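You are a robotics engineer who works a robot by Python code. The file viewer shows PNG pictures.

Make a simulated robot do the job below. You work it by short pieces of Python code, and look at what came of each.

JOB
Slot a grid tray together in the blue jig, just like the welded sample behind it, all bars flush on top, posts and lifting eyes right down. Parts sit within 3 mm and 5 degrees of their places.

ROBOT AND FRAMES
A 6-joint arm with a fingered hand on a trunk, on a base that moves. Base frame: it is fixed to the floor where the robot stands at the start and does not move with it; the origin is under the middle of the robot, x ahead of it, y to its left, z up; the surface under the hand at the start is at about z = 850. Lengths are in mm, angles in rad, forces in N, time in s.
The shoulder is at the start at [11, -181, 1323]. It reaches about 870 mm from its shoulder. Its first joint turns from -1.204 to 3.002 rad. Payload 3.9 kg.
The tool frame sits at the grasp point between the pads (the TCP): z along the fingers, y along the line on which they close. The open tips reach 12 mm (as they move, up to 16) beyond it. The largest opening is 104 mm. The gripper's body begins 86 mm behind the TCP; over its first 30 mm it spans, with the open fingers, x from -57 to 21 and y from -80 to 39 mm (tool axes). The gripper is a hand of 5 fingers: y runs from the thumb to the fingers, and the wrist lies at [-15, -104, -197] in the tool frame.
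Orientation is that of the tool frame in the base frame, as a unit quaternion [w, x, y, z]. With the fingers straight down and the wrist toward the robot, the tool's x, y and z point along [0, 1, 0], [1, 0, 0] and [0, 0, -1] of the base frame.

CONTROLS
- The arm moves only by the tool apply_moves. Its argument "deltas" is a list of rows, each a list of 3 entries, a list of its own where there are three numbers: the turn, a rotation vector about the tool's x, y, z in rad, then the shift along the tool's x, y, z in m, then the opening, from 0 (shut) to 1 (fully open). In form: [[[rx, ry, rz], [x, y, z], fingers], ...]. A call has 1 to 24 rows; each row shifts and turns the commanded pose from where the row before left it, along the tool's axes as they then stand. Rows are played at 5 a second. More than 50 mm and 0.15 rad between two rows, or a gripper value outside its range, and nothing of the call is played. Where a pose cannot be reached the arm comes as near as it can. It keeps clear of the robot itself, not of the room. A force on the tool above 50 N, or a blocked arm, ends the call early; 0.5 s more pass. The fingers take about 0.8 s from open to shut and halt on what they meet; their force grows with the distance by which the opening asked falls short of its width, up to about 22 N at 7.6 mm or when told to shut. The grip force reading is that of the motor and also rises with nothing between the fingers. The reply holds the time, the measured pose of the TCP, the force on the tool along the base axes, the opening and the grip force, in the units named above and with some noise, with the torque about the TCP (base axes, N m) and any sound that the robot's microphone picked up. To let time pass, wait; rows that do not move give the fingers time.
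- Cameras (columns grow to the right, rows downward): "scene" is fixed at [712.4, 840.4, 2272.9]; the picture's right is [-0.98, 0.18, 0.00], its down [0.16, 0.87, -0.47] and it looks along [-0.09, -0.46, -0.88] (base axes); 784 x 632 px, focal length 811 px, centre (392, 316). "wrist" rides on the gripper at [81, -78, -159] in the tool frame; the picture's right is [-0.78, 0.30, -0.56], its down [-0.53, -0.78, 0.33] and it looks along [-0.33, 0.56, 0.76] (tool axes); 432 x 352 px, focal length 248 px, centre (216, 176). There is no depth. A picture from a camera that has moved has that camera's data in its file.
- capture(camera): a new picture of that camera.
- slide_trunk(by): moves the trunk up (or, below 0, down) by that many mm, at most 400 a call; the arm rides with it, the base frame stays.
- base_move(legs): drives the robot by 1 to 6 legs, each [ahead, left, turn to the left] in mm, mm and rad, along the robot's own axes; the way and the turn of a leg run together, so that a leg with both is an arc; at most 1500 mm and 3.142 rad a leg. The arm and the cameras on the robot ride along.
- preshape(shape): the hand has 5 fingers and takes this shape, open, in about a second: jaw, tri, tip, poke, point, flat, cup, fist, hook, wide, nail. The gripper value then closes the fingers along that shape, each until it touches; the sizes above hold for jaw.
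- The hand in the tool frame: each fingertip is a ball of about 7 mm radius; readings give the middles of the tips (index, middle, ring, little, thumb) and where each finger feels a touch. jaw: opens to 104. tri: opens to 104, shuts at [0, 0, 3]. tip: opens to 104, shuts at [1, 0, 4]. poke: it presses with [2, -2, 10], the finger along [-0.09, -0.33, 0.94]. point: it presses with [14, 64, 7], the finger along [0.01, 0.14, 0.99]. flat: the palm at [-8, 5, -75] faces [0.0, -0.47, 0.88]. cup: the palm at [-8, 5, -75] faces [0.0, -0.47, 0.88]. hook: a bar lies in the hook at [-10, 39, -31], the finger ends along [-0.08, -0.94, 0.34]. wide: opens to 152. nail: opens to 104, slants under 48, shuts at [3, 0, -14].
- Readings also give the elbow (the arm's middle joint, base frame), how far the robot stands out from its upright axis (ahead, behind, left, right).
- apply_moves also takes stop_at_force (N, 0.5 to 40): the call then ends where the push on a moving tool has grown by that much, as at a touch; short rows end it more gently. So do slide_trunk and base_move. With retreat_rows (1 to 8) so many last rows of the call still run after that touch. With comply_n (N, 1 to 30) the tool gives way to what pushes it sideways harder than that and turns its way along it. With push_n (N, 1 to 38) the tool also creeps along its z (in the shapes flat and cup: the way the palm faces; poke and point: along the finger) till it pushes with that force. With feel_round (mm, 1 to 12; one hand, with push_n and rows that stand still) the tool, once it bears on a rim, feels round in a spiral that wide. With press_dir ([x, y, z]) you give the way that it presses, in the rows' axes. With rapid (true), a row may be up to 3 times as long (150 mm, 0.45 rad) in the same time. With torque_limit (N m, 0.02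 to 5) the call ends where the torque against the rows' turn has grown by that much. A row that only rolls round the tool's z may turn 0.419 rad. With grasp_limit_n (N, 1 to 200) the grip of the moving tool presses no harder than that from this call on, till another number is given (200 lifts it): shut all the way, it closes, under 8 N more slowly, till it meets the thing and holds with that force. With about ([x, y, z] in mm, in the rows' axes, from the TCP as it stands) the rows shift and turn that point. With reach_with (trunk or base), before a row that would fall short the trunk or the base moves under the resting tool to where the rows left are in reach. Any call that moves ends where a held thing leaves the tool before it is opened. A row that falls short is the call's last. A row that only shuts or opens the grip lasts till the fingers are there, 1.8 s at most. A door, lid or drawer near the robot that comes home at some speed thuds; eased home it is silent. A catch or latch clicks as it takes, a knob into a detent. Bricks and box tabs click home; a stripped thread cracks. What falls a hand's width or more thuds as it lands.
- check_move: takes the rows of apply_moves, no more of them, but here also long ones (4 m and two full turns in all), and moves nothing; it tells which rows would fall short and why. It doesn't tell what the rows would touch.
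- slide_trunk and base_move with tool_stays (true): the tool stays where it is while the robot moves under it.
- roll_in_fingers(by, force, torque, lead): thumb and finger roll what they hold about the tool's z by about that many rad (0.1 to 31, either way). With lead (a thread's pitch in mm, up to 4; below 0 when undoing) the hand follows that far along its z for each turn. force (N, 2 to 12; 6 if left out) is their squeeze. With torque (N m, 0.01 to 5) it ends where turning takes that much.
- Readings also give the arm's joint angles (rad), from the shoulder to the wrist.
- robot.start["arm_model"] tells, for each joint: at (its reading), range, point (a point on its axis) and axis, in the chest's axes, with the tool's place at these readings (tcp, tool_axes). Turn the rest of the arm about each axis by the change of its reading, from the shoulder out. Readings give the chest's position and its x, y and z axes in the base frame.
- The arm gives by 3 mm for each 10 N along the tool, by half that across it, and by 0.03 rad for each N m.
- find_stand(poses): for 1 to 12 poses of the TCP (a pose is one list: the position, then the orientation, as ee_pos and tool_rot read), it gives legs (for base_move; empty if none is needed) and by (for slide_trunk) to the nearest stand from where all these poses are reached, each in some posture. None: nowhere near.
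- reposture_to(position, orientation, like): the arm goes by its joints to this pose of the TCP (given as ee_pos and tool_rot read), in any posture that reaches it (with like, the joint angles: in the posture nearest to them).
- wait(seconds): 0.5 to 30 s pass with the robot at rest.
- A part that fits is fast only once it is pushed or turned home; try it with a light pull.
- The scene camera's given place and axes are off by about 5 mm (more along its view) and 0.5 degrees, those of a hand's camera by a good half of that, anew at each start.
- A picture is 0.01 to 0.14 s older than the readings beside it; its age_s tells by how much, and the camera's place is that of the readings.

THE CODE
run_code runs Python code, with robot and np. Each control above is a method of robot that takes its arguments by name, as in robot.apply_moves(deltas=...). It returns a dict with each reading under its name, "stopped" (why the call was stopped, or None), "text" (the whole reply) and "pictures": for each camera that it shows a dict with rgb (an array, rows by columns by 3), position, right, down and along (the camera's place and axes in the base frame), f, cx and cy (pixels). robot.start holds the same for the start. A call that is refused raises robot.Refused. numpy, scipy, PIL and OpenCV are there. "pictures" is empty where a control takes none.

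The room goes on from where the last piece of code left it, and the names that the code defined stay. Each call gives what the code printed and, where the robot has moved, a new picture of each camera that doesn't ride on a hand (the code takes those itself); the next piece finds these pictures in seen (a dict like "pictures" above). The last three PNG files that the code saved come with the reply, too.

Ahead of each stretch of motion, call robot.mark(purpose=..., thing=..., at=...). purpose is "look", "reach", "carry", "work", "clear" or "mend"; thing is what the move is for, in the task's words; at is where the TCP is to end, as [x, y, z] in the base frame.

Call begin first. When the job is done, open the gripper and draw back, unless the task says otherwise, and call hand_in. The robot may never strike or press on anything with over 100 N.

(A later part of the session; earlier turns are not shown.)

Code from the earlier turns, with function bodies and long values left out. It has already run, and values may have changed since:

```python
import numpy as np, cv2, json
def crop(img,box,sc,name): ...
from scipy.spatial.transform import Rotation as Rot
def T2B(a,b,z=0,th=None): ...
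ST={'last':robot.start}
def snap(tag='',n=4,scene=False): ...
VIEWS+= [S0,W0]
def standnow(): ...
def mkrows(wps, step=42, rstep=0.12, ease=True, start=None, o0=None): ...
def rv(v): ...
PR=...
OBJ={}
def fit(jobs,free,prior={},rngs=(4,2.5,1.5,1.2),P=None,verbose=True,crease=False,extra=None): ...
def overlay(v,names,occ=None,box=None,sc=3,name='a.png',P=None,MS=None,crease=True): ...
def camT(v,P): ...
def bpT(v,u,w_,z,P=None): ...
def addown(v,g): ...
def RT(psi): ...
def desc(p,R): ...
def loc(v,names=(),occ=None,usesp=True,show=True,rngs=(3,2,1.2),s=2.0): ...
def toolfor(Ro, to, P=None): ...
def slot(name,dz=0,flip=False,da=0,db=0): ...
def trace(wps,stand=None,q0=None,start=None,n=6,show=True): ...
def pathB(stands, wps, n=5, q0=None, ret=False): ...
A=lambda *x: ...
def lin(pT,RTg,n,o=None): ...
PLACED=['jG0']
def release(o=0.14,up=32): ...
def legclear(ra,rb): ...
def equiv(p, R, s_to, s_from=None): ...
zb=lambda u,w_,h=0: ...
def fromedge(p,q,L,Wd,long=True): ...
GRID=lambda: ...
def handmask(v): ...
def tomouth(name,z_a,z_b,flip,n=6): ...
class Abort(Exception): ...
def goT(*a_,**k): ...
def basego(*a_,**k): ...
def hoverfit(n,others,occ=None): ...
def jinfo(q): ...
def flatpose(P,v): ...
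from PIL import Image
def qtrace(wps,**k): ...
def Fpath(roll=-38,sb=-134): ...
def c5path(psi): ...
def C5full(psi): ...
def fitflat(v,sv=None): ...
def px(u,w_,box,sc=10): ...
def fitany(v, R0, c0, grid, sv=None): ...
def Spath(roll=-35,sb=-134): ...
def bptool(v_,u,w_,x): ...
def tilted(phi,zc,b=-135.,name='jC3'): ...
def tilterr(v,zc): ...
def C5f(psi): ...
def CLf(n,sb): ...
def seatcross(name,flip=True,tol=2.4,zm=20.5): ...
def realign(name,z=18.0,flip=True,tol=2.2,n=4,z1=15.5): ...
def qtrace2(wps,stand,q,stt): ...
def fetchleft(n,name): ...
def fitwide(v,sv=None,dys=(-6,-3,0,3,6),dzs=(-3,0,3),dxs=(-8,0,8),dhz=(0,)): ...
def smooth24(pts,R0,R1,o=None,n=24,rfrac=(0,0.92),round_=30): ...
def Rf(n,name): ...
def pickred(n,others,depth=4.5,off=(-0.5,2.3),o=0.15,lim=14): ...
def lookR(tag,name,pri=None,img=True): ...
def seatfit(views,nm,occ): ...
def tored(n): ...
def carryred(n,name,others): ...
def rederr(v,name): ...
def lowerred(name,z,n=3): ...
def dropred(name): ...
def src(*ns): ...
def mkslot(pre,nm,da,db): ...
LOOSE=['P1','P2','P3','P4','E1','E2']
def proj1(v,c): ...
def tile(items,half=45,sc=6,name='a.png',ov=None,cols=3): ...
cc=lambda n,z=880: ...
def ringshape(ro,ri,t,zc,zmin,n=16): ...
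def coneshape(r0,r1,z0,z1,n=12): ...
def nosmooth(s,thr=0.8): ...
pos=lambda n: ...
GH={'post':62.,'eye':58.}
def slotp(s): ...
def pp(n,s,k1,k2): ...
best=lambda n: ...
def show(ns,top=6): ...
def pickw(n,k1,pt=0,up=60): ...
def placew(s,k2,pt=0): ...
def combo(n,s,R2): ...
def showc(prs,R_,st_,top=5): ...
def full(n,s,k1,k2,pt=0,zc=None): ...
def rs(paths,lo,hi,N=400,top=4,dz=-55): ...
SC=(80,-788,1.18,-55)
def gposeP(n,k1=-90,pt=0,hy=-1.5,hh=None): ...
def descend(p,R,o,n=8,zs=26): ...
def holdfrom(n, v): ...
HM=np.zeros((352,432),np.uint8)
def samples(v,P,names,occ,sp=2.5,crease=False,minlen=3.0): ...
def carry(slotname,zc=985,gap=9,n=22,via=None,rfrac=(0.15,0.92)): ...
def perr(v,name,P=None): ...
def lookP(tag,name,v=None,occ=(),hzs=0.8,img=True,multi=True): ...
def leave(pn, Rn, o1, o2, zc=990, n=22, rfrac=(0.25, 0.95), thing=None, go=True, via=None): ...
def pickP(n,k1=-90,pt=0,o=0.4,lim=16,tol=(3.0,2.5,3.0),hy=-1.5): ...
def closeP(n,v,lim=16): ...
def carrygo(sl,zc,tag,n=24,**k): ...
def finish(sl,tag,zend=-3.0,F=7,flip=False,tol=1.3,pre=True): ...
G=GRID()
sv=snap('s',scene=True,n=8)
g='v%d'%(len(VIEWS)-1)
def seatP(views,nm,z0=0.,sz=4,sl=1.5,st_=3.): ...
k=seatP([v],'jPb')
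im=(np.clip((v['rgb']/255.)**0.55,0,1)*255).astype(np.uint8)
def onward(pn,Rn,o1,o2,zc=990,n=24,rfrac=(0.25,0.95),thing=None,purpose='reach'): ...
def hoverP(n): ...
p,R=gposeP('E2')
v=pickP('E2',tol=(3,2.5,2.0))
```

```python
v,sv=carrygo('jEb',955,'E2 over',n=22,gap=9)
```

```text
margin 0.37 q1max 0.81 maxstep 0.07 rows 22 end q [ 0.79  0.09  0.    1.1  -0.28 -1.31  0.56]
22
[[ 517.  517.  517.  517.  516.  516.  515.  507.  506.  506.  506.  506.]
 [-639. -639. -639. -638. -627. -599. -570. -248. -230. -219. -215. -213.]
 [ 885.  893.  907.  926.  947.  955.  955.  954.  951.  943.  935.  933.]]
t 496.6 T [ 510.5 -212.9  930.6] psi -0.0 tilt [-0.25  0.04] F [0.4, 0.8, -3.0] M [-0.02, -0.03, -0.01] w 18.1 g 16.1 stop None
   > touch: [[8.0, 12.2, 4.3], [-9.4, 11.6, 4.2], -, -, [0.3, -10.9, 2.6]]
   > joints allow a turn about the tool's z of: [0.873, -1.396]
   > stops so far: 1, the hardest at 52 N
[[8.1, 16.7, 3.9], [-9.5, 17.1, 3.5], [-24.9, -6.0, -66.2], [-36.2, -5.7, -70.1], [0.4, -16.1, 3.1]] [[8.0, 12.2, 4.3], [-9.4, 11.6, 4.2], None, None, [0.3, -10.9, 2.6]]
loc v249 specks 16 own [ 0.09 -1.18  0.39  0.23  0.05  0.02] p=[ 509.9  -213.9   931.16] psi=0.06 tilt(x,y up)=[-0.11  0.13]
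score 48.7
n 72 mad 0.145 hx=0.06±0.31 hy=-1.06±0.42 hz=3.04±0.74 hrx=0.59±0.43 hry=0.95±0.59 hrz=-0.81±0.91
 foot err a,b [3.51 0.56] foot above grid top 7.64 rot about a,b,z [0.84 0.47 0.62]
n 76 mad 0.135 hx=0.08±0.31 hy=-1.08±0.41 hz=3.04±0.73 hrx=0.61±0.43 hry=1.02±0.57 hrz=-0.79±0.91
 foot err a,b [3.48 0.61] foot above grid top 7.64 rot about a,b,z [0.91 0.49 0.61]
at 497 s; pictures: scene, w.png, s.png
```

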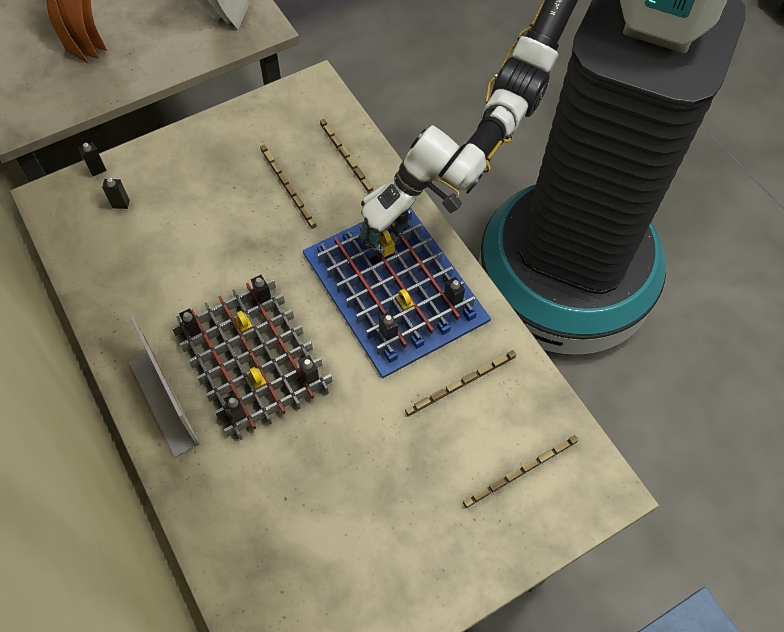

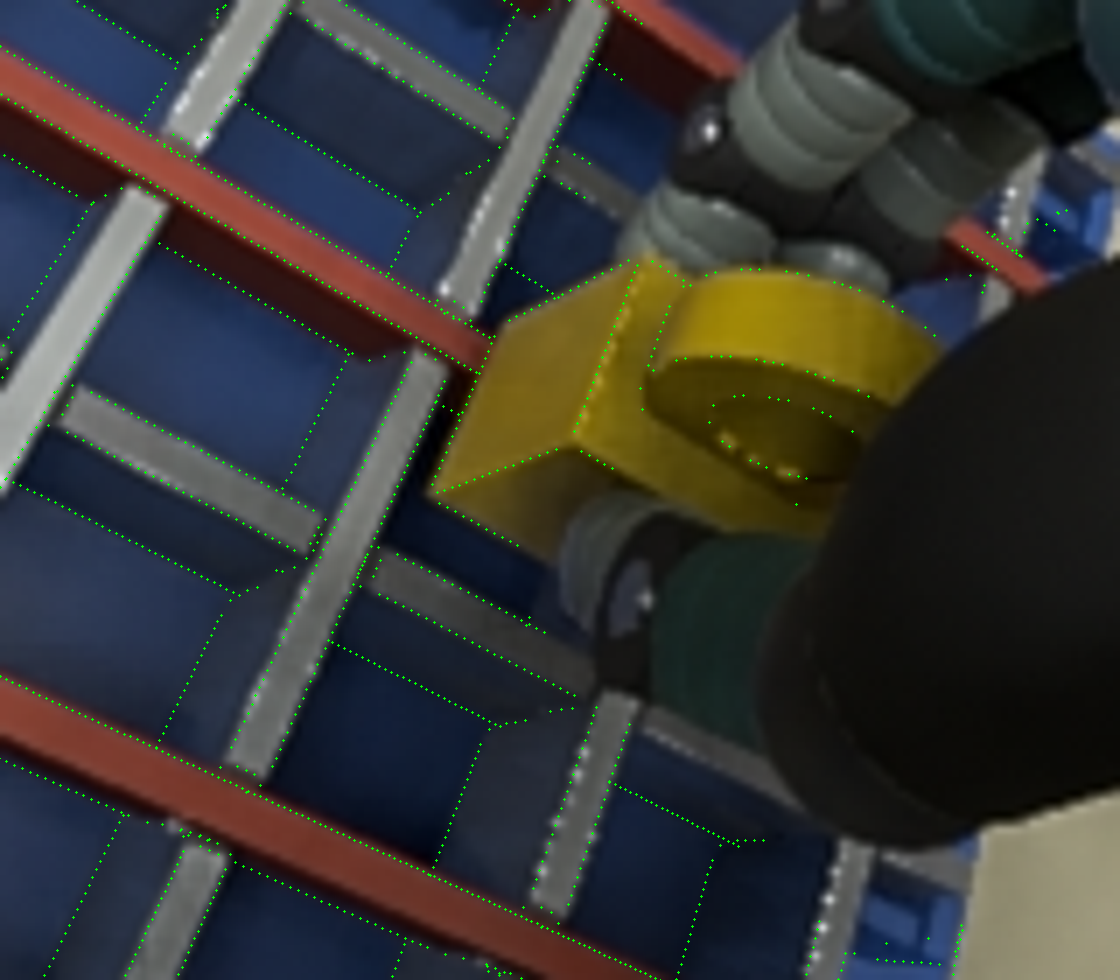

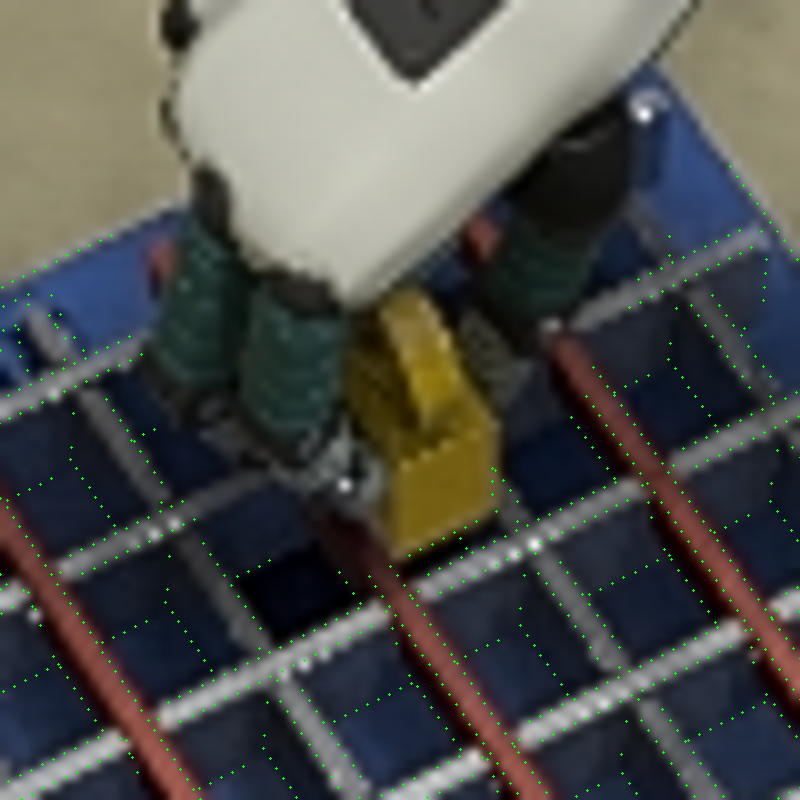

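```python
p1,R1=toolfor(*slot('jEb',PR['H']+2.5)); p2,R2=toolfor(*slot('jEb',11.3)); print(p2)
r=goT(lin(p1,R1,4)+[(p2,R2,None,4)],stop_at_force=5); ST['cmd']=ST['est']; print(r['fingertips'],r.get('touch'))
v,sv=lookP('E2 in','jEb',multi=False,hzs=1.5)
```

```text
[ 506.13376118 -214.02189829  905.82834563]
t 498.9 T [ 506.6 -211.3  907.3] psi -0.48 tilt [-1.16  0.54] F [-0.1, 0.9, -2.3] M [0.01, 0.0, -0.02] w 18.1 g 16.1 stop None
   > touch: [[8.3, 12.2, 3.5], [-9.2, 12.0, 4.6], -, -, [0.1, -10.9, 3.3]]
   > joints allow a turn about the tool's z of: [0.873, -1.396]
   > stops so far: 1, the hardest at 52 N
[[8.1, 16.7, 3.9], [-9.5, 17.1, 3.5], [-24.9, -6.0, -66.2], [-36.2, -5.7, -70.1], [0.4, -16.1, 3.1]] [[8.3, 12.2, 3.5], [-9.2, 12.0, 4.6], None, None, [0.1, -10.9, 3.3]]
loc v251 specks 16 own [ 0.85 -0.37  0.61  0.05  0.07  0.05] p=[ 506.49 -212.98  906.75] psi=-0.47 tilt(x,y up)=[-1.05  0.57]
score 40.7
n 65 mad 0.121 hx=0.02±0.47 hy=-1.13±0.66 hz=2.83±1.19 hrx=0.48±0.75 hry=1.03±0.56 hrz=-0.73±1.03
 foot err a,b [0.33 0.98] foot above grid top -16.57 rot about a,b,z [-0.03 -0.08  0.01]
n 65 mad 0.111 hx=0.02±0.47 hy=-1.12±0.66 hz=2.82±1.19 hrx=0.45±0.75 hry=1.02±0.56 hrz=-0.75±1.03
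 foot err a,b [0.36 0.98] foot above grid top -16.56 rot about a,b,z [-0.03 -0.12  0.03]
at 499 s; pictures: scene, w.png, s.png
```

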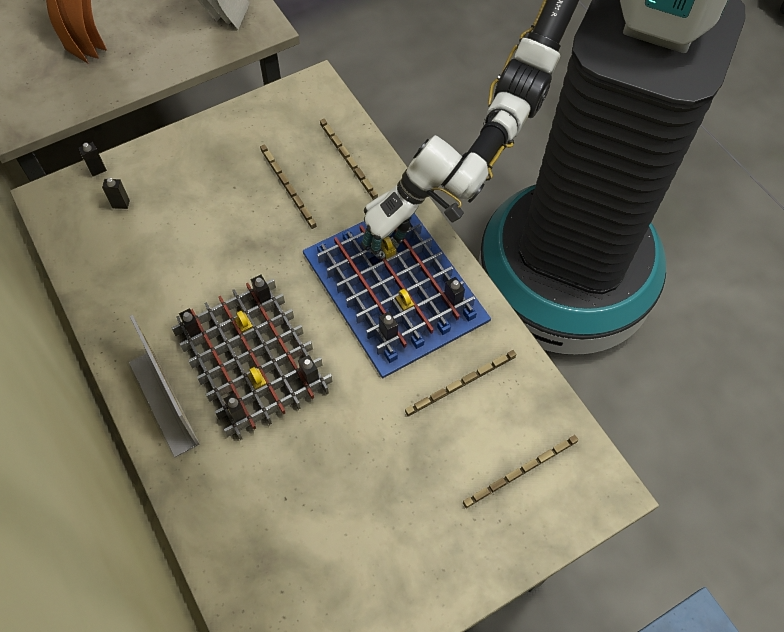

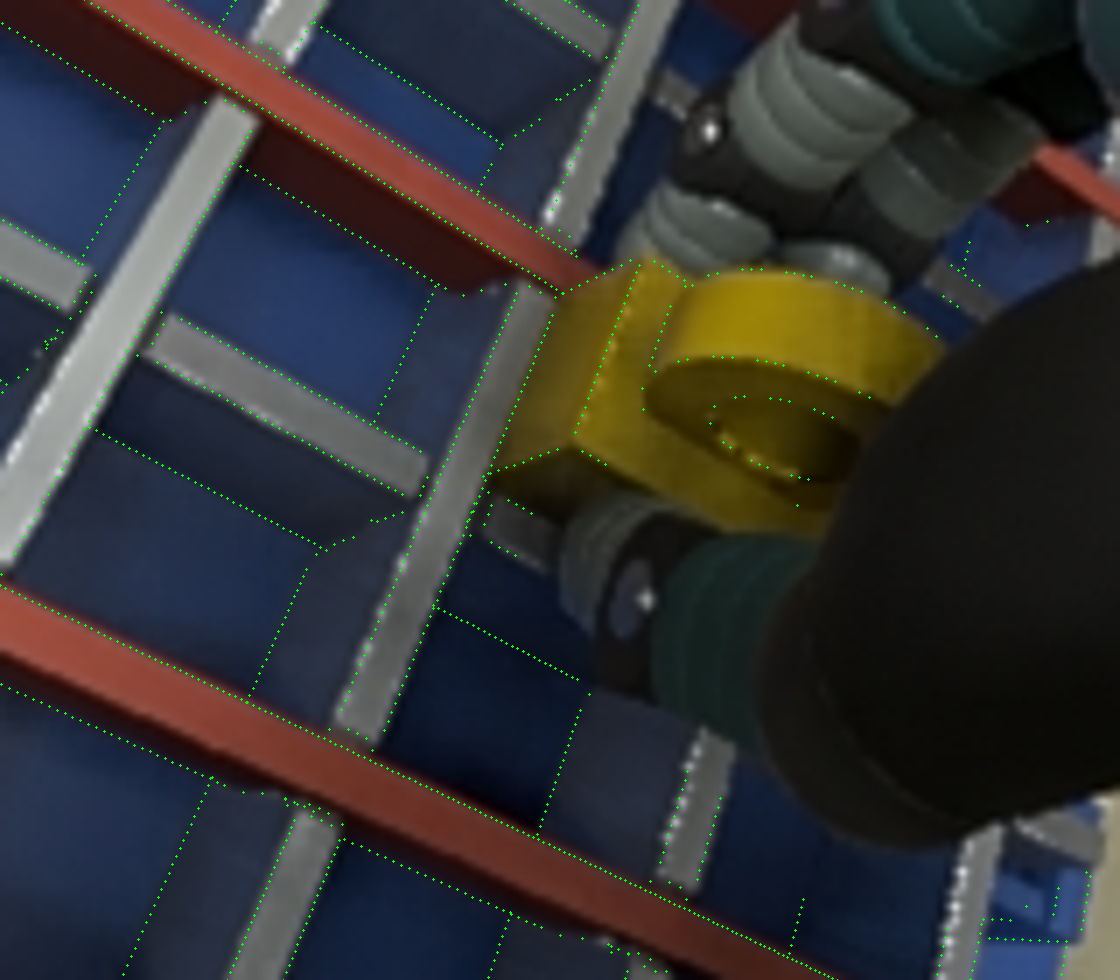

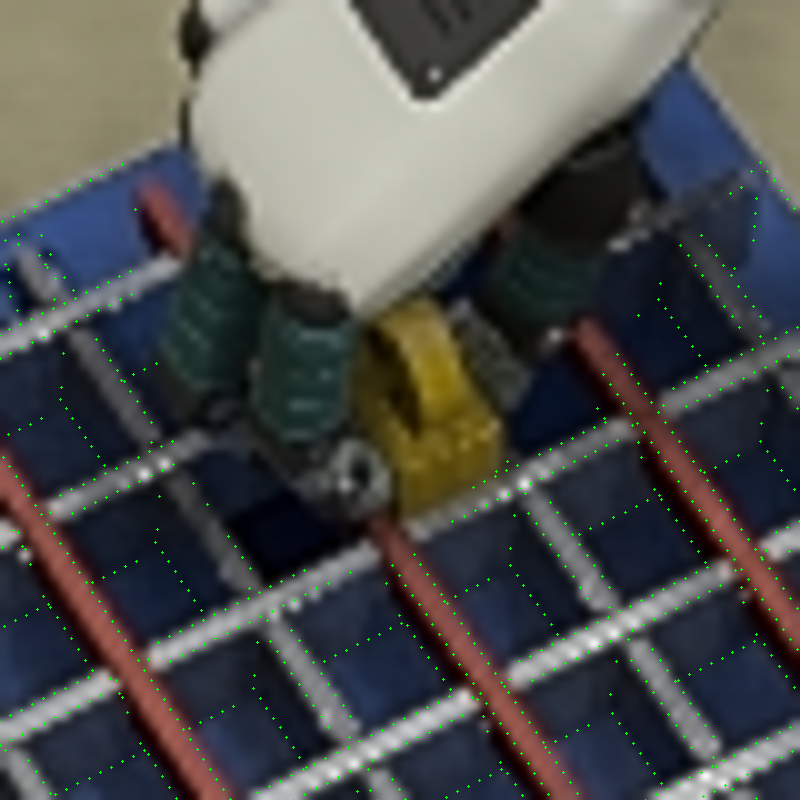

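```python
p,R=release(0.3)
G=GRID(); v=snap('E2 dropped'); loc(v,G,G+['jEb']); v['mask']=HM
k=seatP([v],'jEb'); PLACED.append('jEb')
overlay(v,G+['jEb'],G+['jEb'],(110,160,270,300),7,'w.png')
GH['post']=59.
for nm,pa in (('P3>Pc 33',full('P3','Pc',0,90,0)),('P3>Pa 33',full('P3','Pa',0,90,0)),('P2>Pa 33 -15',full('P2','Pa',0,90,-15)),('P2>Pc 33 -15',full('P2','Pc',0,90,-15)),('P2>Pc 33 0',full('P2','Pc',0,90,0)),
              ('P2>Pa 23 +25',full('P2','Pa',90,180,25)),('P2>Pc 23 +25',full('P2','Pc',90,180,25)),('P2>Pc 23 +15',full('P2','Pc',90,0,15)),('P3>Pc 23 -30',full('P3','Pc',-90,0,-30))):
    print(nm,pathB([SC,(80,-740,1.15,-55),(80,-680,1.1,-55)],pa).round(2).tolist())
```

```text
t 500.2 T [ 506.8 -211.6  906.2] psi -0.48 tilt [-1.16  0.54] F [-0.3, 0.0, -0.5] M [0.0, 0.02, 0.0] w 30.6 g 0.1 stop None
   > mean force: [0.02, -0.09, -0.85]
   > joints allow a turn about the tool's z of: [0.873, -1.396]
   > stops so far: 1, the hardest at 52 N
[[9.5, 22.8, 4.5], [-9.3, 23.1, 3.8], [-25.6, -7.5, -56.4], [-35.8, -7.0, -62.1], [0.6, -23.9, 3.5]]
loc v253 specks 16 own [ 0.16 -0.91  0.11  0.13 -0.03  0.07] p=[ 506.61 -213.52  906.43] psi=-0.46 tilt(x,y up)=[-1.05  0.62]
n 42 mad 0.148 qjEba=0.04±0.97 qjEbb=0.22±0.64 qjEbz=-0.31±2.03 qjEbp=-0.45±1.06 qjEbr=-1.20±1.28 qjEby=-0.05±1.07
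P3>Pc 33 [[0.44, 0.53, 0.42, 0.46, 0.35], [0.27, 0.0, 0.23, -0.58, -0.26], [0.07, 0.04, -0.06, -0.67, -0.26]]
P3>Pa 33 [[0.44, 0.53, 0.42, 0.23, 0.23], [0.27, 0.0, 0.23, -0.65, 0.09], [0.07, 0.04, -0.06, -1.27, -0.04]]
P2>Pa 33 -15 [[0.45, 0.29, 0.47, 0.33, 0.33], [0.59, 0.46, 0.61, 0.26, 0.18], [0.68, 0.58, 0.65, 0.13, 0.05]]
P2>Pc 33 -15 [[0.45, 0.29, 0.47, -0.52, -0.63], [0.59, 0.46, 0.61, 0.52, 0.39], [0.68, 0.58, 0.65, 0.41, 0.52]]
P2>Pc 33 0 [[-0.56, -0.77, -0.54, -14.8, -13.3], [0.08, -0.53, 0.11, 0.48, 0.52], [0.31, 0.13, 0.33, 0.41, 0.39]]
P2>Pa 23 +25 [[0.66, 0.53, 0.68, 0.2, 0.31], [0.72, 0.64, 0.7, 0.08, 0.18], [0.59, 0.71, 0.55, -0.01, 0.08]]
P2>Pc 23 +25 [[0.66, 0.53, 0.68, -1.02, -1.14], [0.72, 0.64, 0.7, -0.74, -0.84], [0.59, 0.71, 0.55, 0.1, -0.03]]
P2>Pc 23 +15 [[0.51, 0.35, 0.53, -0.94, -1.04], [0.55, 0.48, 0.55, -0.55, -0.66], [0.5, 0.52, 0.48, 0.27, 0.26]]
P3>Pc 23 -30 [[0.1, -0.53, 0.13, 0.27, 0.25], [0.29, 0.05, 0.32, 0.16, 0.11], [0.42, 0.23, 0.41, 0.04, -0.02]]
at 500 s; pictures: scene, w.png
```

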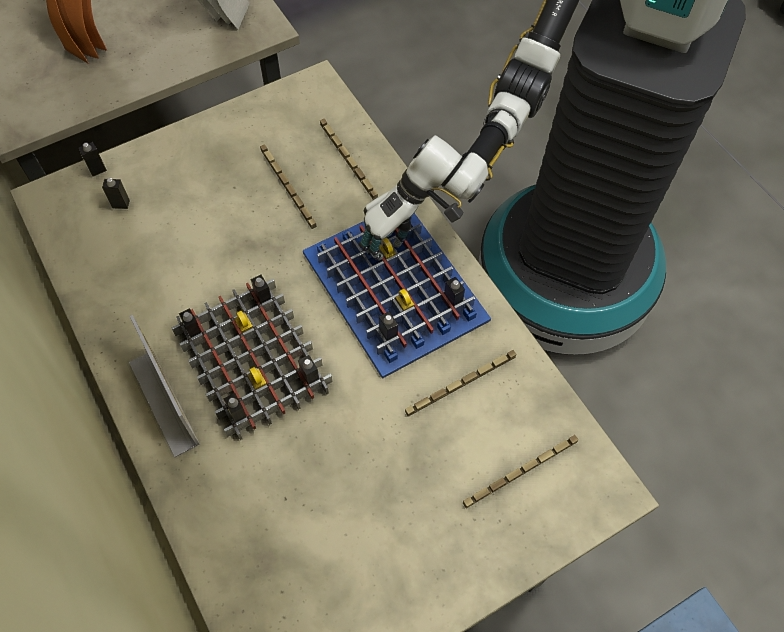

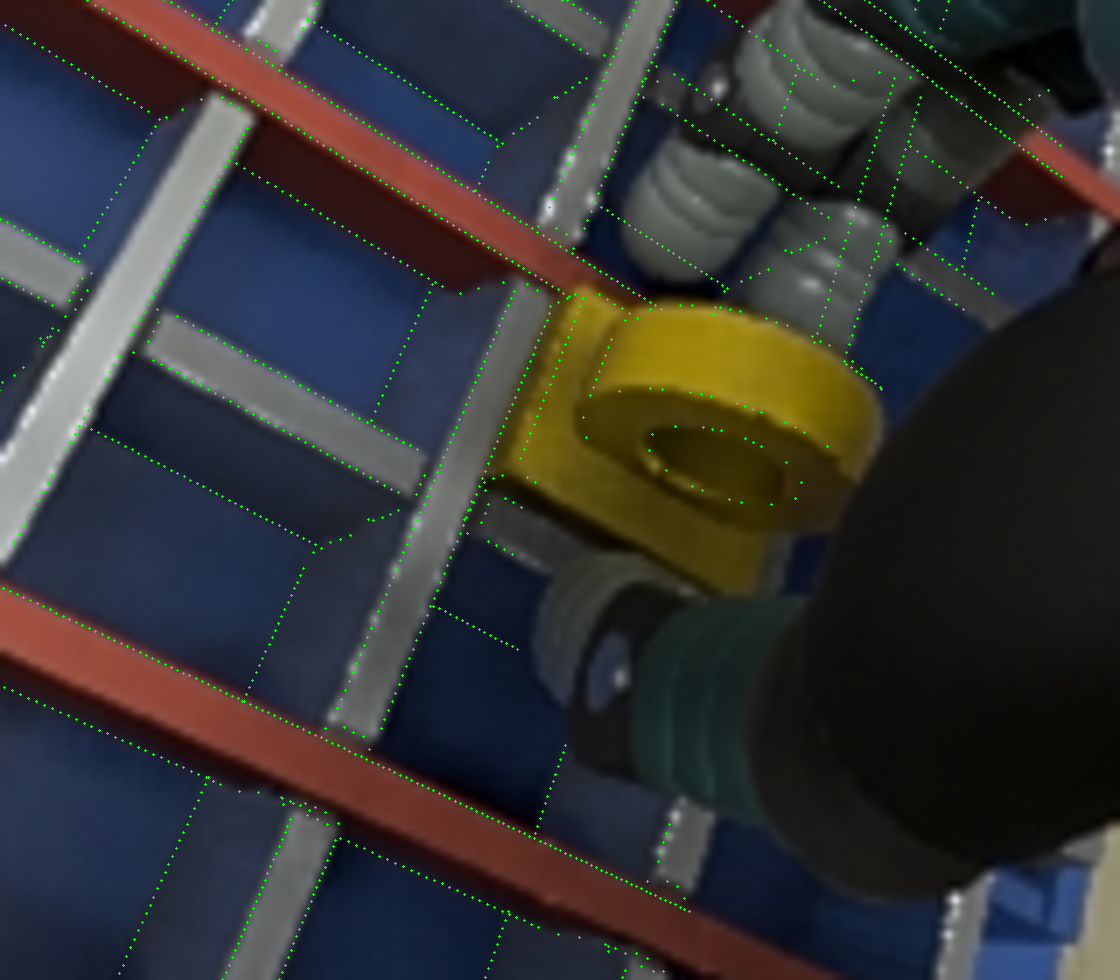

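```python
p,R=gposeP('P2',90,25); hov=A(p[0],p[1],985); SC=(80,-788,1.18,standnow()[3])
pe,Re=equiv(hov,R,SC); print(desc(pe,Re))
ST['est']=ST['cmd']; p0,R0=ST['est']
w=smooth24([p0,A(p0[0],p0[1],985),pe],R0,Re,None,n=18,rfrac=(0.2,0.95),round_=35)
w=[(p_,R_,0.3 if i<6 else 0.48,s) for i,(p_,R_,o,s) in enumerate(w)]
W,Q=qtrace(w); rows=mkrows(w,49,start=ST['est']); print(len(rows)); print(np.array([x[0] for x in w]).round().T[:,:9])
fw=full('P2','Pa',90,180,25)
print(pathB([SC],fw,q0=Q[-1]).round(2))
W2,q2=trace(fw,stand=SC,q0=Q[-1],start=(hov,R),n=2)
f3=full('P3','Pc',0,90,0)
W3,q3=trace([(fw[3][0],fw[3][1])]+f3,stand=SC,q0=q2,start=fw[4],n=3)
```

```text
p=[ 588.82 -622.18  985.  ] psi=25.90 tilt(x,y up)=[-24.21   0.  ]
margin 0.39 q1max 0.93 maxstep 0.08 rows 18 end q [ 0.55  0.93  0.    1.1   0.55 -1.06 -0.33]
18
[[ 506.  506.  506.  507.  513.  520.  527.  534.  541.]
 [-214. -214. -214. -218. -247. -281. -316. -351. -386.]
 [ 910.  923.  943.  970.  985.  985.  985.  985.  985.]]
[[0.66 0.53 0.68 0.2  0.31]]
[ 925. -620.  979.] [ 0.55  0.9   0.    1.07  0.53 -1.05 -0.35] err 0.0 mg 0.96 col 211 elbow [ 543. -825. 1110.]
[ 926. -621.  974.] [ 0.54  0.9   0.    1.06  0.54 -1.04 -0.35] err 0.0 mg 0.97 col 210 elbow [ 542. -826. 1108.]
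[ 926. -621.  944.] [ 0.53  0.87  0.    1.    0.52 -0.97 -0.36] err 0.0 mg 0.97 col 204 elbow [ 537. -821. 1099.]
[ 926. -621.  914.] [ 0.53  0.83  0.    0.93  0.5  -0.89 -0.38] err 0.0 mg 0.89 col 197 elbow [ 531. -813. 1091.]
[ 926. -621.  949.] [ 0.53  0.87  0.    1.02  0.52 -0.98 -0.36] err 0.0 mg 0.98 col 205 elbow [ 538. -822. 1101.]
[ 926. -621.  985.] [ 0.55  0.91  0.    1.08  0.54 -1.06 -0.35] err 0.0 mg 0.95 col 213 elbow [ 544. -827. 1112.]
[ 686. -438.  984.] [ 0.46  0.7   0.    1.62  0.97 -1.35 -0.97] err 0.0 mg 0.66 col 169 elbow [ 503. -801. 1056.]
[ 445. -254.  983.] [ 1.    0.06  0.    0.99  0.82 -1.81 -1.88] err 0.0 mg 0.2 col 145 elbow [ 382. -585. 1114.]
[ 445. -254.  955.] [ 0.98  0.06  0.    0.93  0.81 -1.76 -1.93] err 0.0 mg 0.25 col 140 elbow [ 380. -587. 1108.]
[ 445. -254.  928.] [ 0.97  0.06  0.    0.86  0.8  -1.7  -1.99] err 0.0 mg 0.31 col 137 elbow [ 379. -588. 1106.]
[ 445. -254.  946.] [ 0.97  0.06  0.    0.91  0.81 -1.74 -1.95] err 0.0 mg 0.27 col 139 elbow [ 380. -588. 1107.]
[ 445. -254.  965.] [ 0.98  0.06  0.    0.95  0.81 -1.78 -1.91] err 0.0 mg 0.23 col 141 elbow [ 381. -587. 1110.]
[ 445. -254.  983.] [ 1.    0.06  0.    0.99  0.82 -1.81 -1.88] err 0.0 mg 0.2 col 145 elbow [ 382. -585. 1114.]
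[ 609. -414.  980.] [ 0.37  0.67  0.    1.75  1.1  -1.27 -0.83] err 0.0 mg 0.74 col 159 elbow [ 489. -814. 1038.]
[ 772. -573.  977.] [-0.37  1.45  0.    1.75  0.73 -0.54  0.75] err 3.6 mg 0.77 col 288 elbow [ 561. -961. 1221.]
[ 936. -733.  974.] [ 0.33  1.1   0.    1.07  0.56 -1.18  0.8 ] err 0.0 mg 0.83 col 238 elbow [ 554. -890. 1136.]
[ 936. -733.  954.] [ 0.33  1.07  0.    1.03  0.53 -1.14  0.8 ] err 0.0 mg 0.87 col 232 elbow [ 551. -885. 1127.]
[ 936. -733.  934.] [ 0.34  1.03  0.    0.99  0.5  -1.1   0.79] err 0.0 mg 0.91 col 225 elbow [ 547. -879. 1118.]
[ 936. -733.  914.] [ 0.35  1.    0.    0.94  0.47 -1.05  0.77] err 0.0 mg 0.9 col 219 elbow [ 543. -871. 1110.]
[ 936. -733.  938.] [ 0.34  1.04  0.    1.    0.51 -1.1   0.79] err 0.0 mg 0.9 col 227 elbow [ 548. -880. 1120.]
[ 936. -733.  961.] [ 0.33  1.08  0.    1.05  0.54 -1.15  0.8 ] err 0.0 mg 0.86 col 234 elbow [ 552. -887. 1130.]
[ 936. -733.  985.] [ 0.33  1.12  0.    1.09  0.57 -1.2   0.8 ] err 0.0 mg 0.81 col 241 elbow [ 556. -893. 1141.]
[ 822. -573.  984.] [ 0.37  0.92  0.    1.46  0.55 -1.31  0.55] err 0.0 mg 0.69 col 205 elbow [ 533. -857. 1091.]
[ 709. -413.  984.] [ 0.66  0.5   0.    1.4   0.42 -1.43  0.03] err 0.0 mg 0.58 col 146 elbow [ 475. -722. 1056.]
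[ 595. -254.  983.] [ 1.03  0.16  0.    0.86  0.38 -1.33 -0.48] err 0.0 mg 0.56 col 163 elbow [ 412. -594. 1127.]
[ 595. -254.  965.] [ 1.02  0.15  0.    0.83  0.39 -1.29 -0.5 ] err 0.0 mg 0.56 col 160 elbow [ 411. -596. 1123.]
[ 595. -254.  946.] [ 1.01  0.15  0.    0.79  0.39 -1.24 -0.52] err 0.0 mg 0.55 col 157 elbow [ 410. -597. 1119.]
[ 595. -254.  928.] [ 1.    0.15  0.    0.75  0.4  -1.19 -0.54] err 0.0 mg 0.55 col 156 elbow [ 409. -598. 1118.]
at 500 s; pictures: none, as the robot has not moved
```

```python
def triang(obs):
    M=np.zeros((3,3)); b_=np.zeros(3)
    for i,u in obs:
        vv=VIEWS[i]; p_,R_=camT(vv,PR); d=R_@A((u[0]/3-216)/248,(u[1]/3-176)/248,1); d/=np.linalg.norm(d); Q_=np.eye(3)-np.outer(d,d); M+=Q_; b_+=Q_@p_
    X=np.linalg.solve(M,b_); print(X.round(),[np.round(proj1(VIEWS[i],X)*3-u,0) for i,u in obs]); return X
triang([(209,(1010,262)),(211,(1003,385)),(218,(1020,412))])
triang([(209,(1178,85)),(211,(1245,165))])
triang([(209,(1130,15)),(211,(1180,50)),(218,(1228,52)),(246,(1220,95))])
triang([(209,(968,225)),(211,(945,335)),(218,(965,340)),(246,(940,372))])
print(bpT(sv,241,28,851.),bpT(sv,85,60,851.),bpT(sv,297,42,851.))
Image.fromarray(np.hstack([np.array(Image.fromarray(VIEWS[i]['rgb']).crop((250,0,432,160)).resize((546,480),Image.BICUBIC)) for i in (209,211,246)])).save('a.png')
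```

```text
[  414. -1057.   820.] [array([-0., -1.]), array([-1.,  1.]), array([3., 0.])]
[  475. -1101.  1057.] [array([-0.,  0.]), array([ 1., -1.])]
[  577. -1075.  1057.] [array([-2., -3.]), array([-4.,  8.]), array([ 5., -3.]), array([ 4., -3.])]
[  493. -1155.   776.] [array([ -0., -10.]), array([  6., -20.]), array([ 8., -4.]), array([-19.,  45.])]
[ 476.88798231 -976.00489072  851.        ] [  845.57248903 -1062.7203097    851.        ] [ 379.21419281 -865.65676524  851.        ]
at 500 s; pictures: a.png
```

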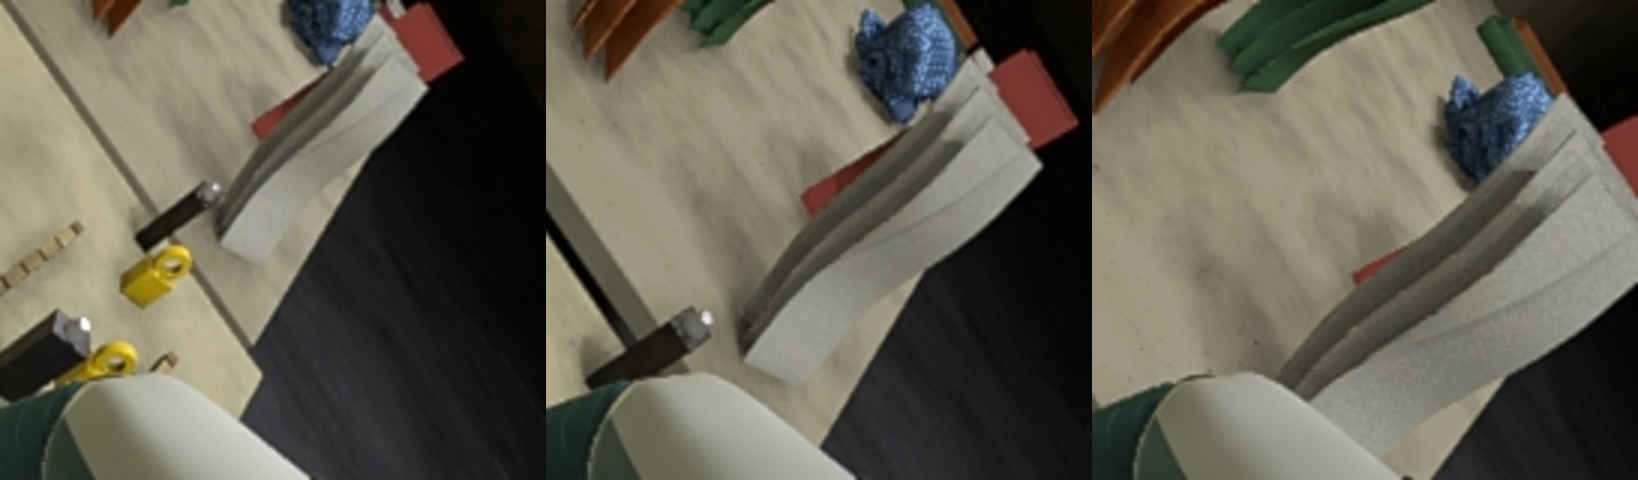

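```python
robot.mark(purpose='clear',thing='lifting eye',at=T2B(*pe).tolist())
r=goT(w,step=49)
ST['thing']='post'; robot.mark(purpose='reach',thing='post',at=T2B(*hov).tolist())
r=basego(*SC[:3]); print(legclear(*standnow()[:2]))
v=hoverP('P2')
```

```text
t 504.3 T [ 592.2 -619.7  984.2] psi 26.28 tilt [-23.94  -0.11] F [0.6, 0.5, 0.0] M [0.03, 0.03, 0.0] w 47.9 g 0.1 stop None
   > joints allow a turn about the tool's z of: [1.745, -0.524]
   > stops so far: 1, the hardest at 52 N
t 509.2 T [ 931.3 -621.4  985.4] psi 58.39 tilt [-24.41  -0.16] F [0.4, 0.5, 0.2] M [0.0, 0.0, -0.01] w 47.9 g 0.1 stop None
   > stops so far: 1, the hardest at 52 N
stand [  80.9  -790.97    1.18  -56.  ] p=[ 926.97 -625.76  985.  ] psi=58.04 tilt(x,y up)=[-24.21   0.  ]
25.203378030823387
loc v254 specks 51 own [ 1.02 -0.14  0.64  0.04  0.06  0.02] p=[ 931.13 -621.25  986.42] psi=58.42 tilt(x,y up)=[-24.19  -0.04]
n 119 mad 0.176 P2a=926.42±0.20 P2b=-620.26±0.12 P2y=-32.16±0.57
at 509 s; pictures: scene, a.png
```

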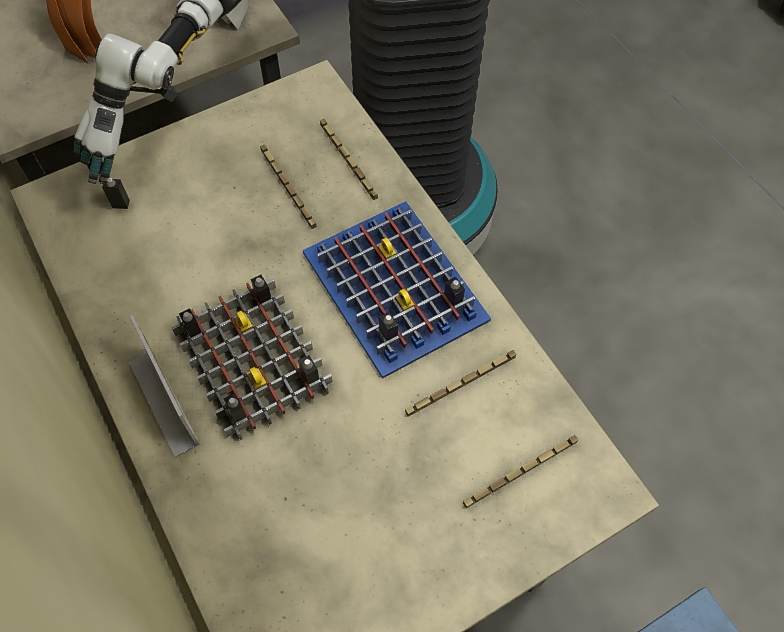

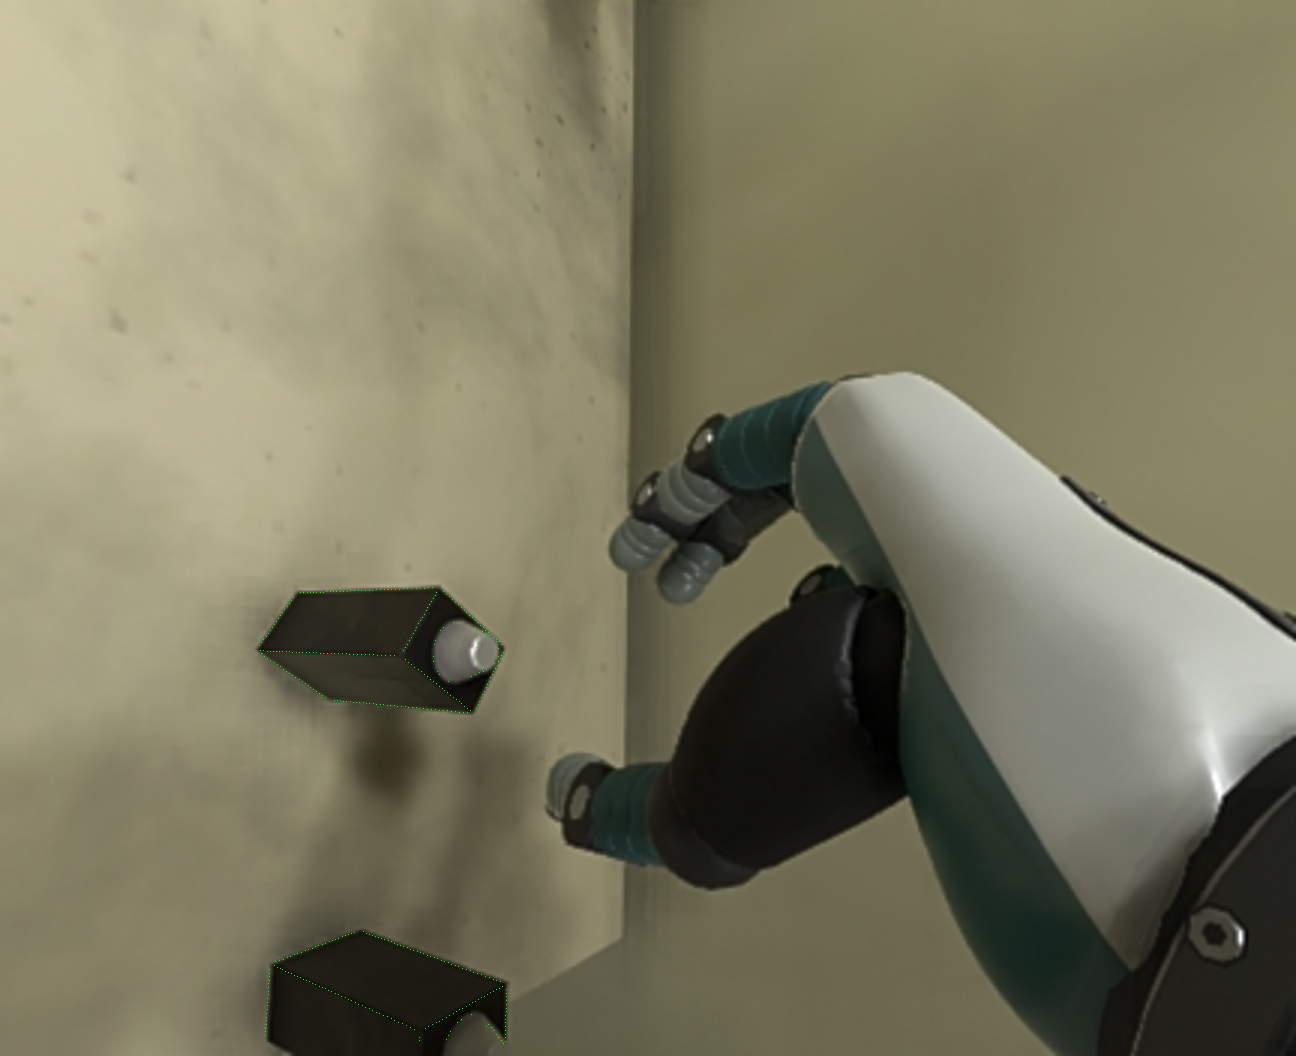

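```python
fit([(v,['P3'],LOOSE)],pos('P3'),{k:2 for k in pos('P3')},rngs=(2.5,1.5,1),crease=True)
v=pickP('P2',90,25)
```

```text
n 85 mad 0.085 P3a=936.63±0.22 P3b=-732.30±0.18 P3y=-0.08±0.65
margin 0.65 q1max 0.92 maxstep 0.03 rows 8 end q [ 0.52  0.84  0.    1.    0.48 -0.92 -0.33]
t 511.1 T [ 924.2 -618.1  912.2] psi 57.79 tilt [-24.33  -0.16] F [-0.8, -0.3, 0.0] M [-0.01, 0.02, 0.0] w 42.8 g 0.0 stop None
   > joints allow a turn about the tool's z of: [1.571, -0.524]
   > stops so far: 1, the hardest at 52 N
loc v255 specks 35 own [ 0.66 -0.16  1.58 -0.02 -0.05  0.08] p=[ 925.41 -617.95  913.48] psi=57.90 tilt(x,y up)=[-24.25  -0.07]
err in tool [ 0.53 -0.08 -0.28]
hold0 [-0.53 -1.42  3.78] [-0.06 25.04  0.07]
t 512.6 T [ 924.6 -618.   912.1] psi 57.82 tilt [-24.32  -0.04] F [-0.5, -0.2, -0.2] M [0.02, 0.0, 0.02] w 21.2 g 16.1 stop None
   > mean force: [0.0, 0.25, 0.3]
   > touch: [[9.7, 9.0, 4.2], [-7.9, 8.9, 3.8], -, -, [-0.3, -14.0, 1.2]]
   > joints allow a turn about the tool's z of: [1.571, -0.524]
   > stops so far: 1, the hardest at 52 N
[[9.5, 14.7, 3.6], [-9.6, 14.4, 3.4], [-24.6, -6.5, -57.0], [-36.1, -7.8, -63.4], [0.1, -18.8, 2.5]] [[9.7, 9.0, 4.2], [-7.9, 8.9, 3.8], None, None, [-0.3, -14.0, 1.2]]
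loc v256 specks 39 own [ 0.34  0.53  1.27 -0.1  -0.16  0.  ] p=[ 925.6  -617.62  913.36] psi=57.81 tilt(x,y up)=[-24.35  -0.06]
n 103 mad 0.095 hx=-0.72±0.29 hy=-3.56±0.35 hz=3.91±0.56 hrx=-1.46±0.36 hry=25.13±0.37 hrz=0.86±0.77
at 513 s; pictures: scene, a.png
```

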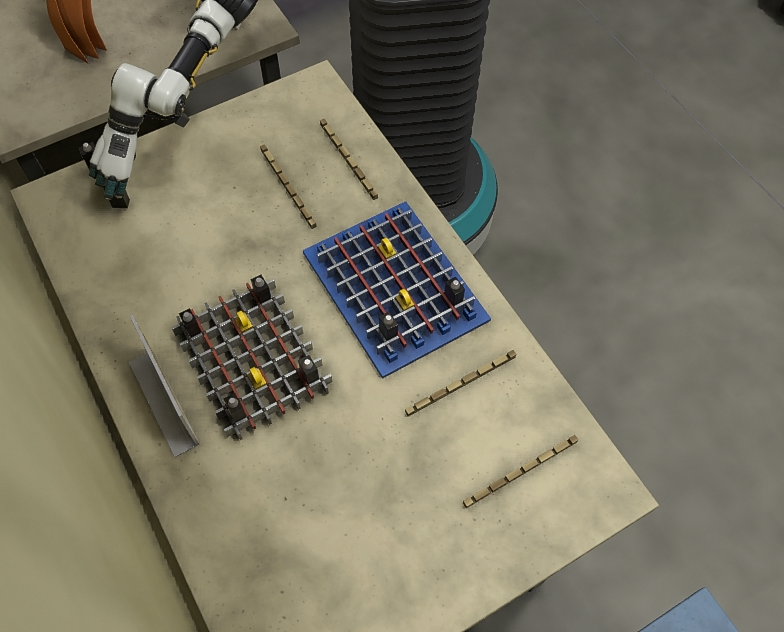

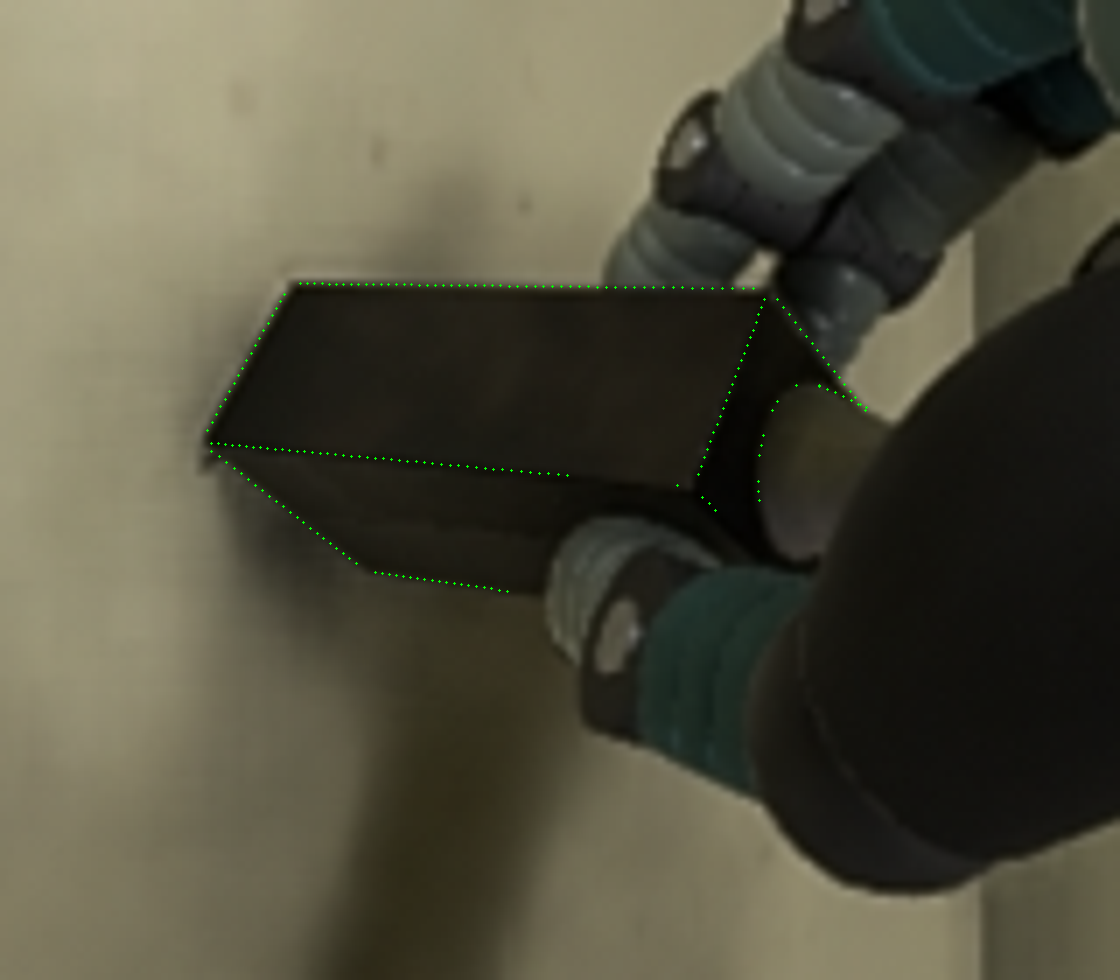

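```python
def pathR(pts,R0,R1,n=24,rprof=((0,0.08,0.2,0.85,1.0),(0,0,0.1,0.9,1.0)),round_=40):
    w=smooth24(pts,R0,R1,None,n=n,round_=round_); d=Rot.from_matrix(R0.T@R1).as_rotvec()
    return [(p,R0@rv(d*np.interp((i+1)/n,*rprof)),o,s) for i,(p,_,o,s) in enumerate(w)]
p0,R0=ST['est']; p1,R1=toolfor(*slot('jPa',PR['H']+11,True)); print(desc(p1,R1))
u=p1-p0; u[2]=0; u/=np.linalg.norm(u)
w=pathR([p0,A(p0[0],p0[1],985),A(p1[0],p1[1],985)-u*12,p1],R0,R1,rprof=((0,0.06,0.2,0.8,0.92,1.0),(0,0,0.1,0.88,0.98,1.0)))
W,Q=qtrace(w); rows=mkrows(w,49,start=ST['est']); print(len(rows)); print(Q[::2].round(2)); print(robot.check_move(deltas=rows[:24])['text'])
```

```text
p=[ 441.66 -256.62  966.12] psi=-179.24 tilt(x,y up)=[-24.32  -1.6 ]
margin 0.19 q1max 1.0 maxstep 0.11 rows 24 end q [ 0.97  0.03  0.    1.03  0.78 -1.81 -1.89]
24
[[ 0.52  0.84  0.    1.    0.48 -0.93 -0.33]
 [ 0.5   0.9   0.    1.07  0.61 -0.97 -0.43]
 [ 0.46  0.98  0.    1.22  0.76 -1.05 -0.5 ]
 [ 0.36  0.99  0.    1.42  0.88 -1.07 -0.57]
 [ 0.36  0.94  0.    1.55  0.95 -1.14 -0.7 ]
 [ 0.42  0.83  0.    1.63  0.98 -1.26 -0.87]
 [ 0.5   0.67  0.    1.65  0.98 -1.41 -1.04]
 [ 0.6   0.5   0.    1.61  0.95 -1.56 -1.22]
 [ 0.71  0.33  0.    1.52  0.9  -1.69 -1.41]
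 [ 0.82  0.17  0.    1.36  0.84 -1.79 -1.6 ]
 [ 0.91  0.07  0.    1.2   0.79 -1.82 -1.74]
 [ 0.96  0.03  0.    1.07  0.78 -1.81 -1.86]]
every row is in reach
fingertips at the last pose, as now bent (base frame): [[492.0, -103.0, 957.0], [486.0, -89.0, 966.0], [508.0, -92.0, 1028.0], [506.0, -85.0, 1039.0], [520.0, -85.0, 964.0]]
at 513 s; pictures: scene
```

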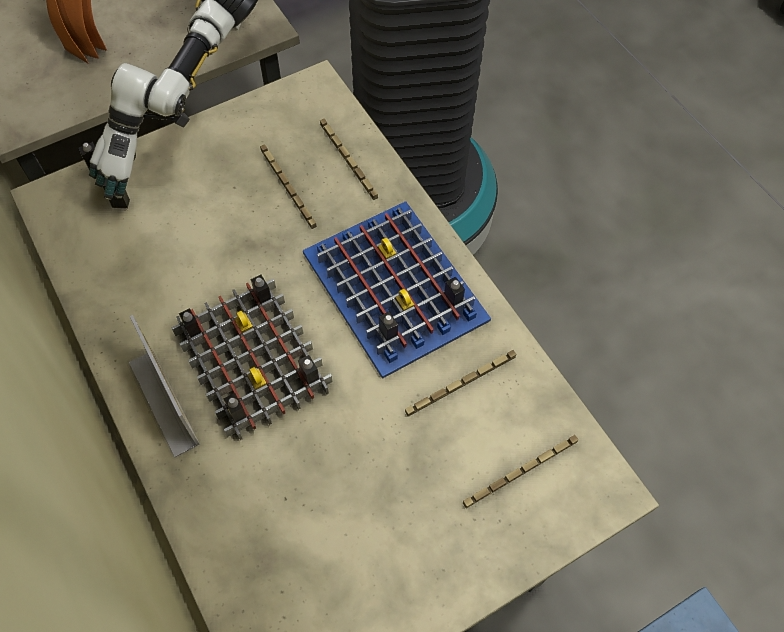

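```python
robot.mark(purpose='carry',thing='post',at=T2B(*toolfor(*slot('jPa',0,True))[0]).tolist())
r=goT(w,step=49); print(r['fingertips'],r.get('touch')); ST['cmd']=ST['est']
v=snap('P2 over'); G=GRID(); loc(v,G,G+['h'],s=4,rngs=(5,3,2,1.2))
v,sv=lookP('P2 over','jPa',v=v)
overlay(v,G+['h'],G+['h'],None,3,'a.png')
```

```text
t 517.9 T [ 442.3 -256.7  965.2] psi -179.47 tilt [-24.35  -1.36] F [0.1, -0.5, -2.6] M [-0.02, 0.01, 0.01] w 18.0 g 16.3 stop None
   > touch: [[7.6, 9.0, 5.2], [-8.2, 9.3, 2.7], -, -, [0.2, -14.5, 1.7]]
   > joints allow a turn about the tool's z of: [1.745, -1.047]
   > stops so far: 1, the hardest at 52 N
[[7.9, 13.9, 3.5], [-7.7, 13.8, 4.1], [-25.4, -3.5, -65.7], [-37.3, -6.0, -70.7], [0.1, -18.8, 2.5]] [[7.6, 9.0, 5.2], [-8.2, 9.3, 2.7], None, None, [0.2, -14.5, 1.7]]
loc v257 specks 0 own [-1.93 -3.1   0.92  0.61 -0.13 -0.15] p=[ 437.57 -259.67  966.32] psi=-179.55 tilt(x,y up)=[-24.82  -1.47]
loc v257 specks 0 own [-1.35 -0.73  1.34  0.04  0.02 -0.07] p=[ 437.66 -258.52  965.55] psi=-179.46 tilt(x,y up)=[-24.31  -1.31]
score 52.7
n 103 mad 0.154 hx=-0.25±0.37 hy=-4.02±0.42 hz=3.82±0.71 hrx=-1.01±0.40 hry=24.83±0.50 hrz=-0.17±0.74
 foot err a,b [-3.17 -2.09] foot above grid top 10.31 rot about a,b,z [ 0.27 -0.37  0.68]
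n 116 mad 0.141 hx=-0.31±0.37 hy=-3.93±0.40 hz=3.95±0.69 hrx=-1.01±0.41 hry=24.82±0.50 hrz=-0.26±0.74
 foot err a,b [-3.24 -1.96] foot above grid top 10.22 rot about a,b,z [ 0.29 -0.38  0.78]
at 518 s; pictures: scene, w.png, s.png, a.png
```

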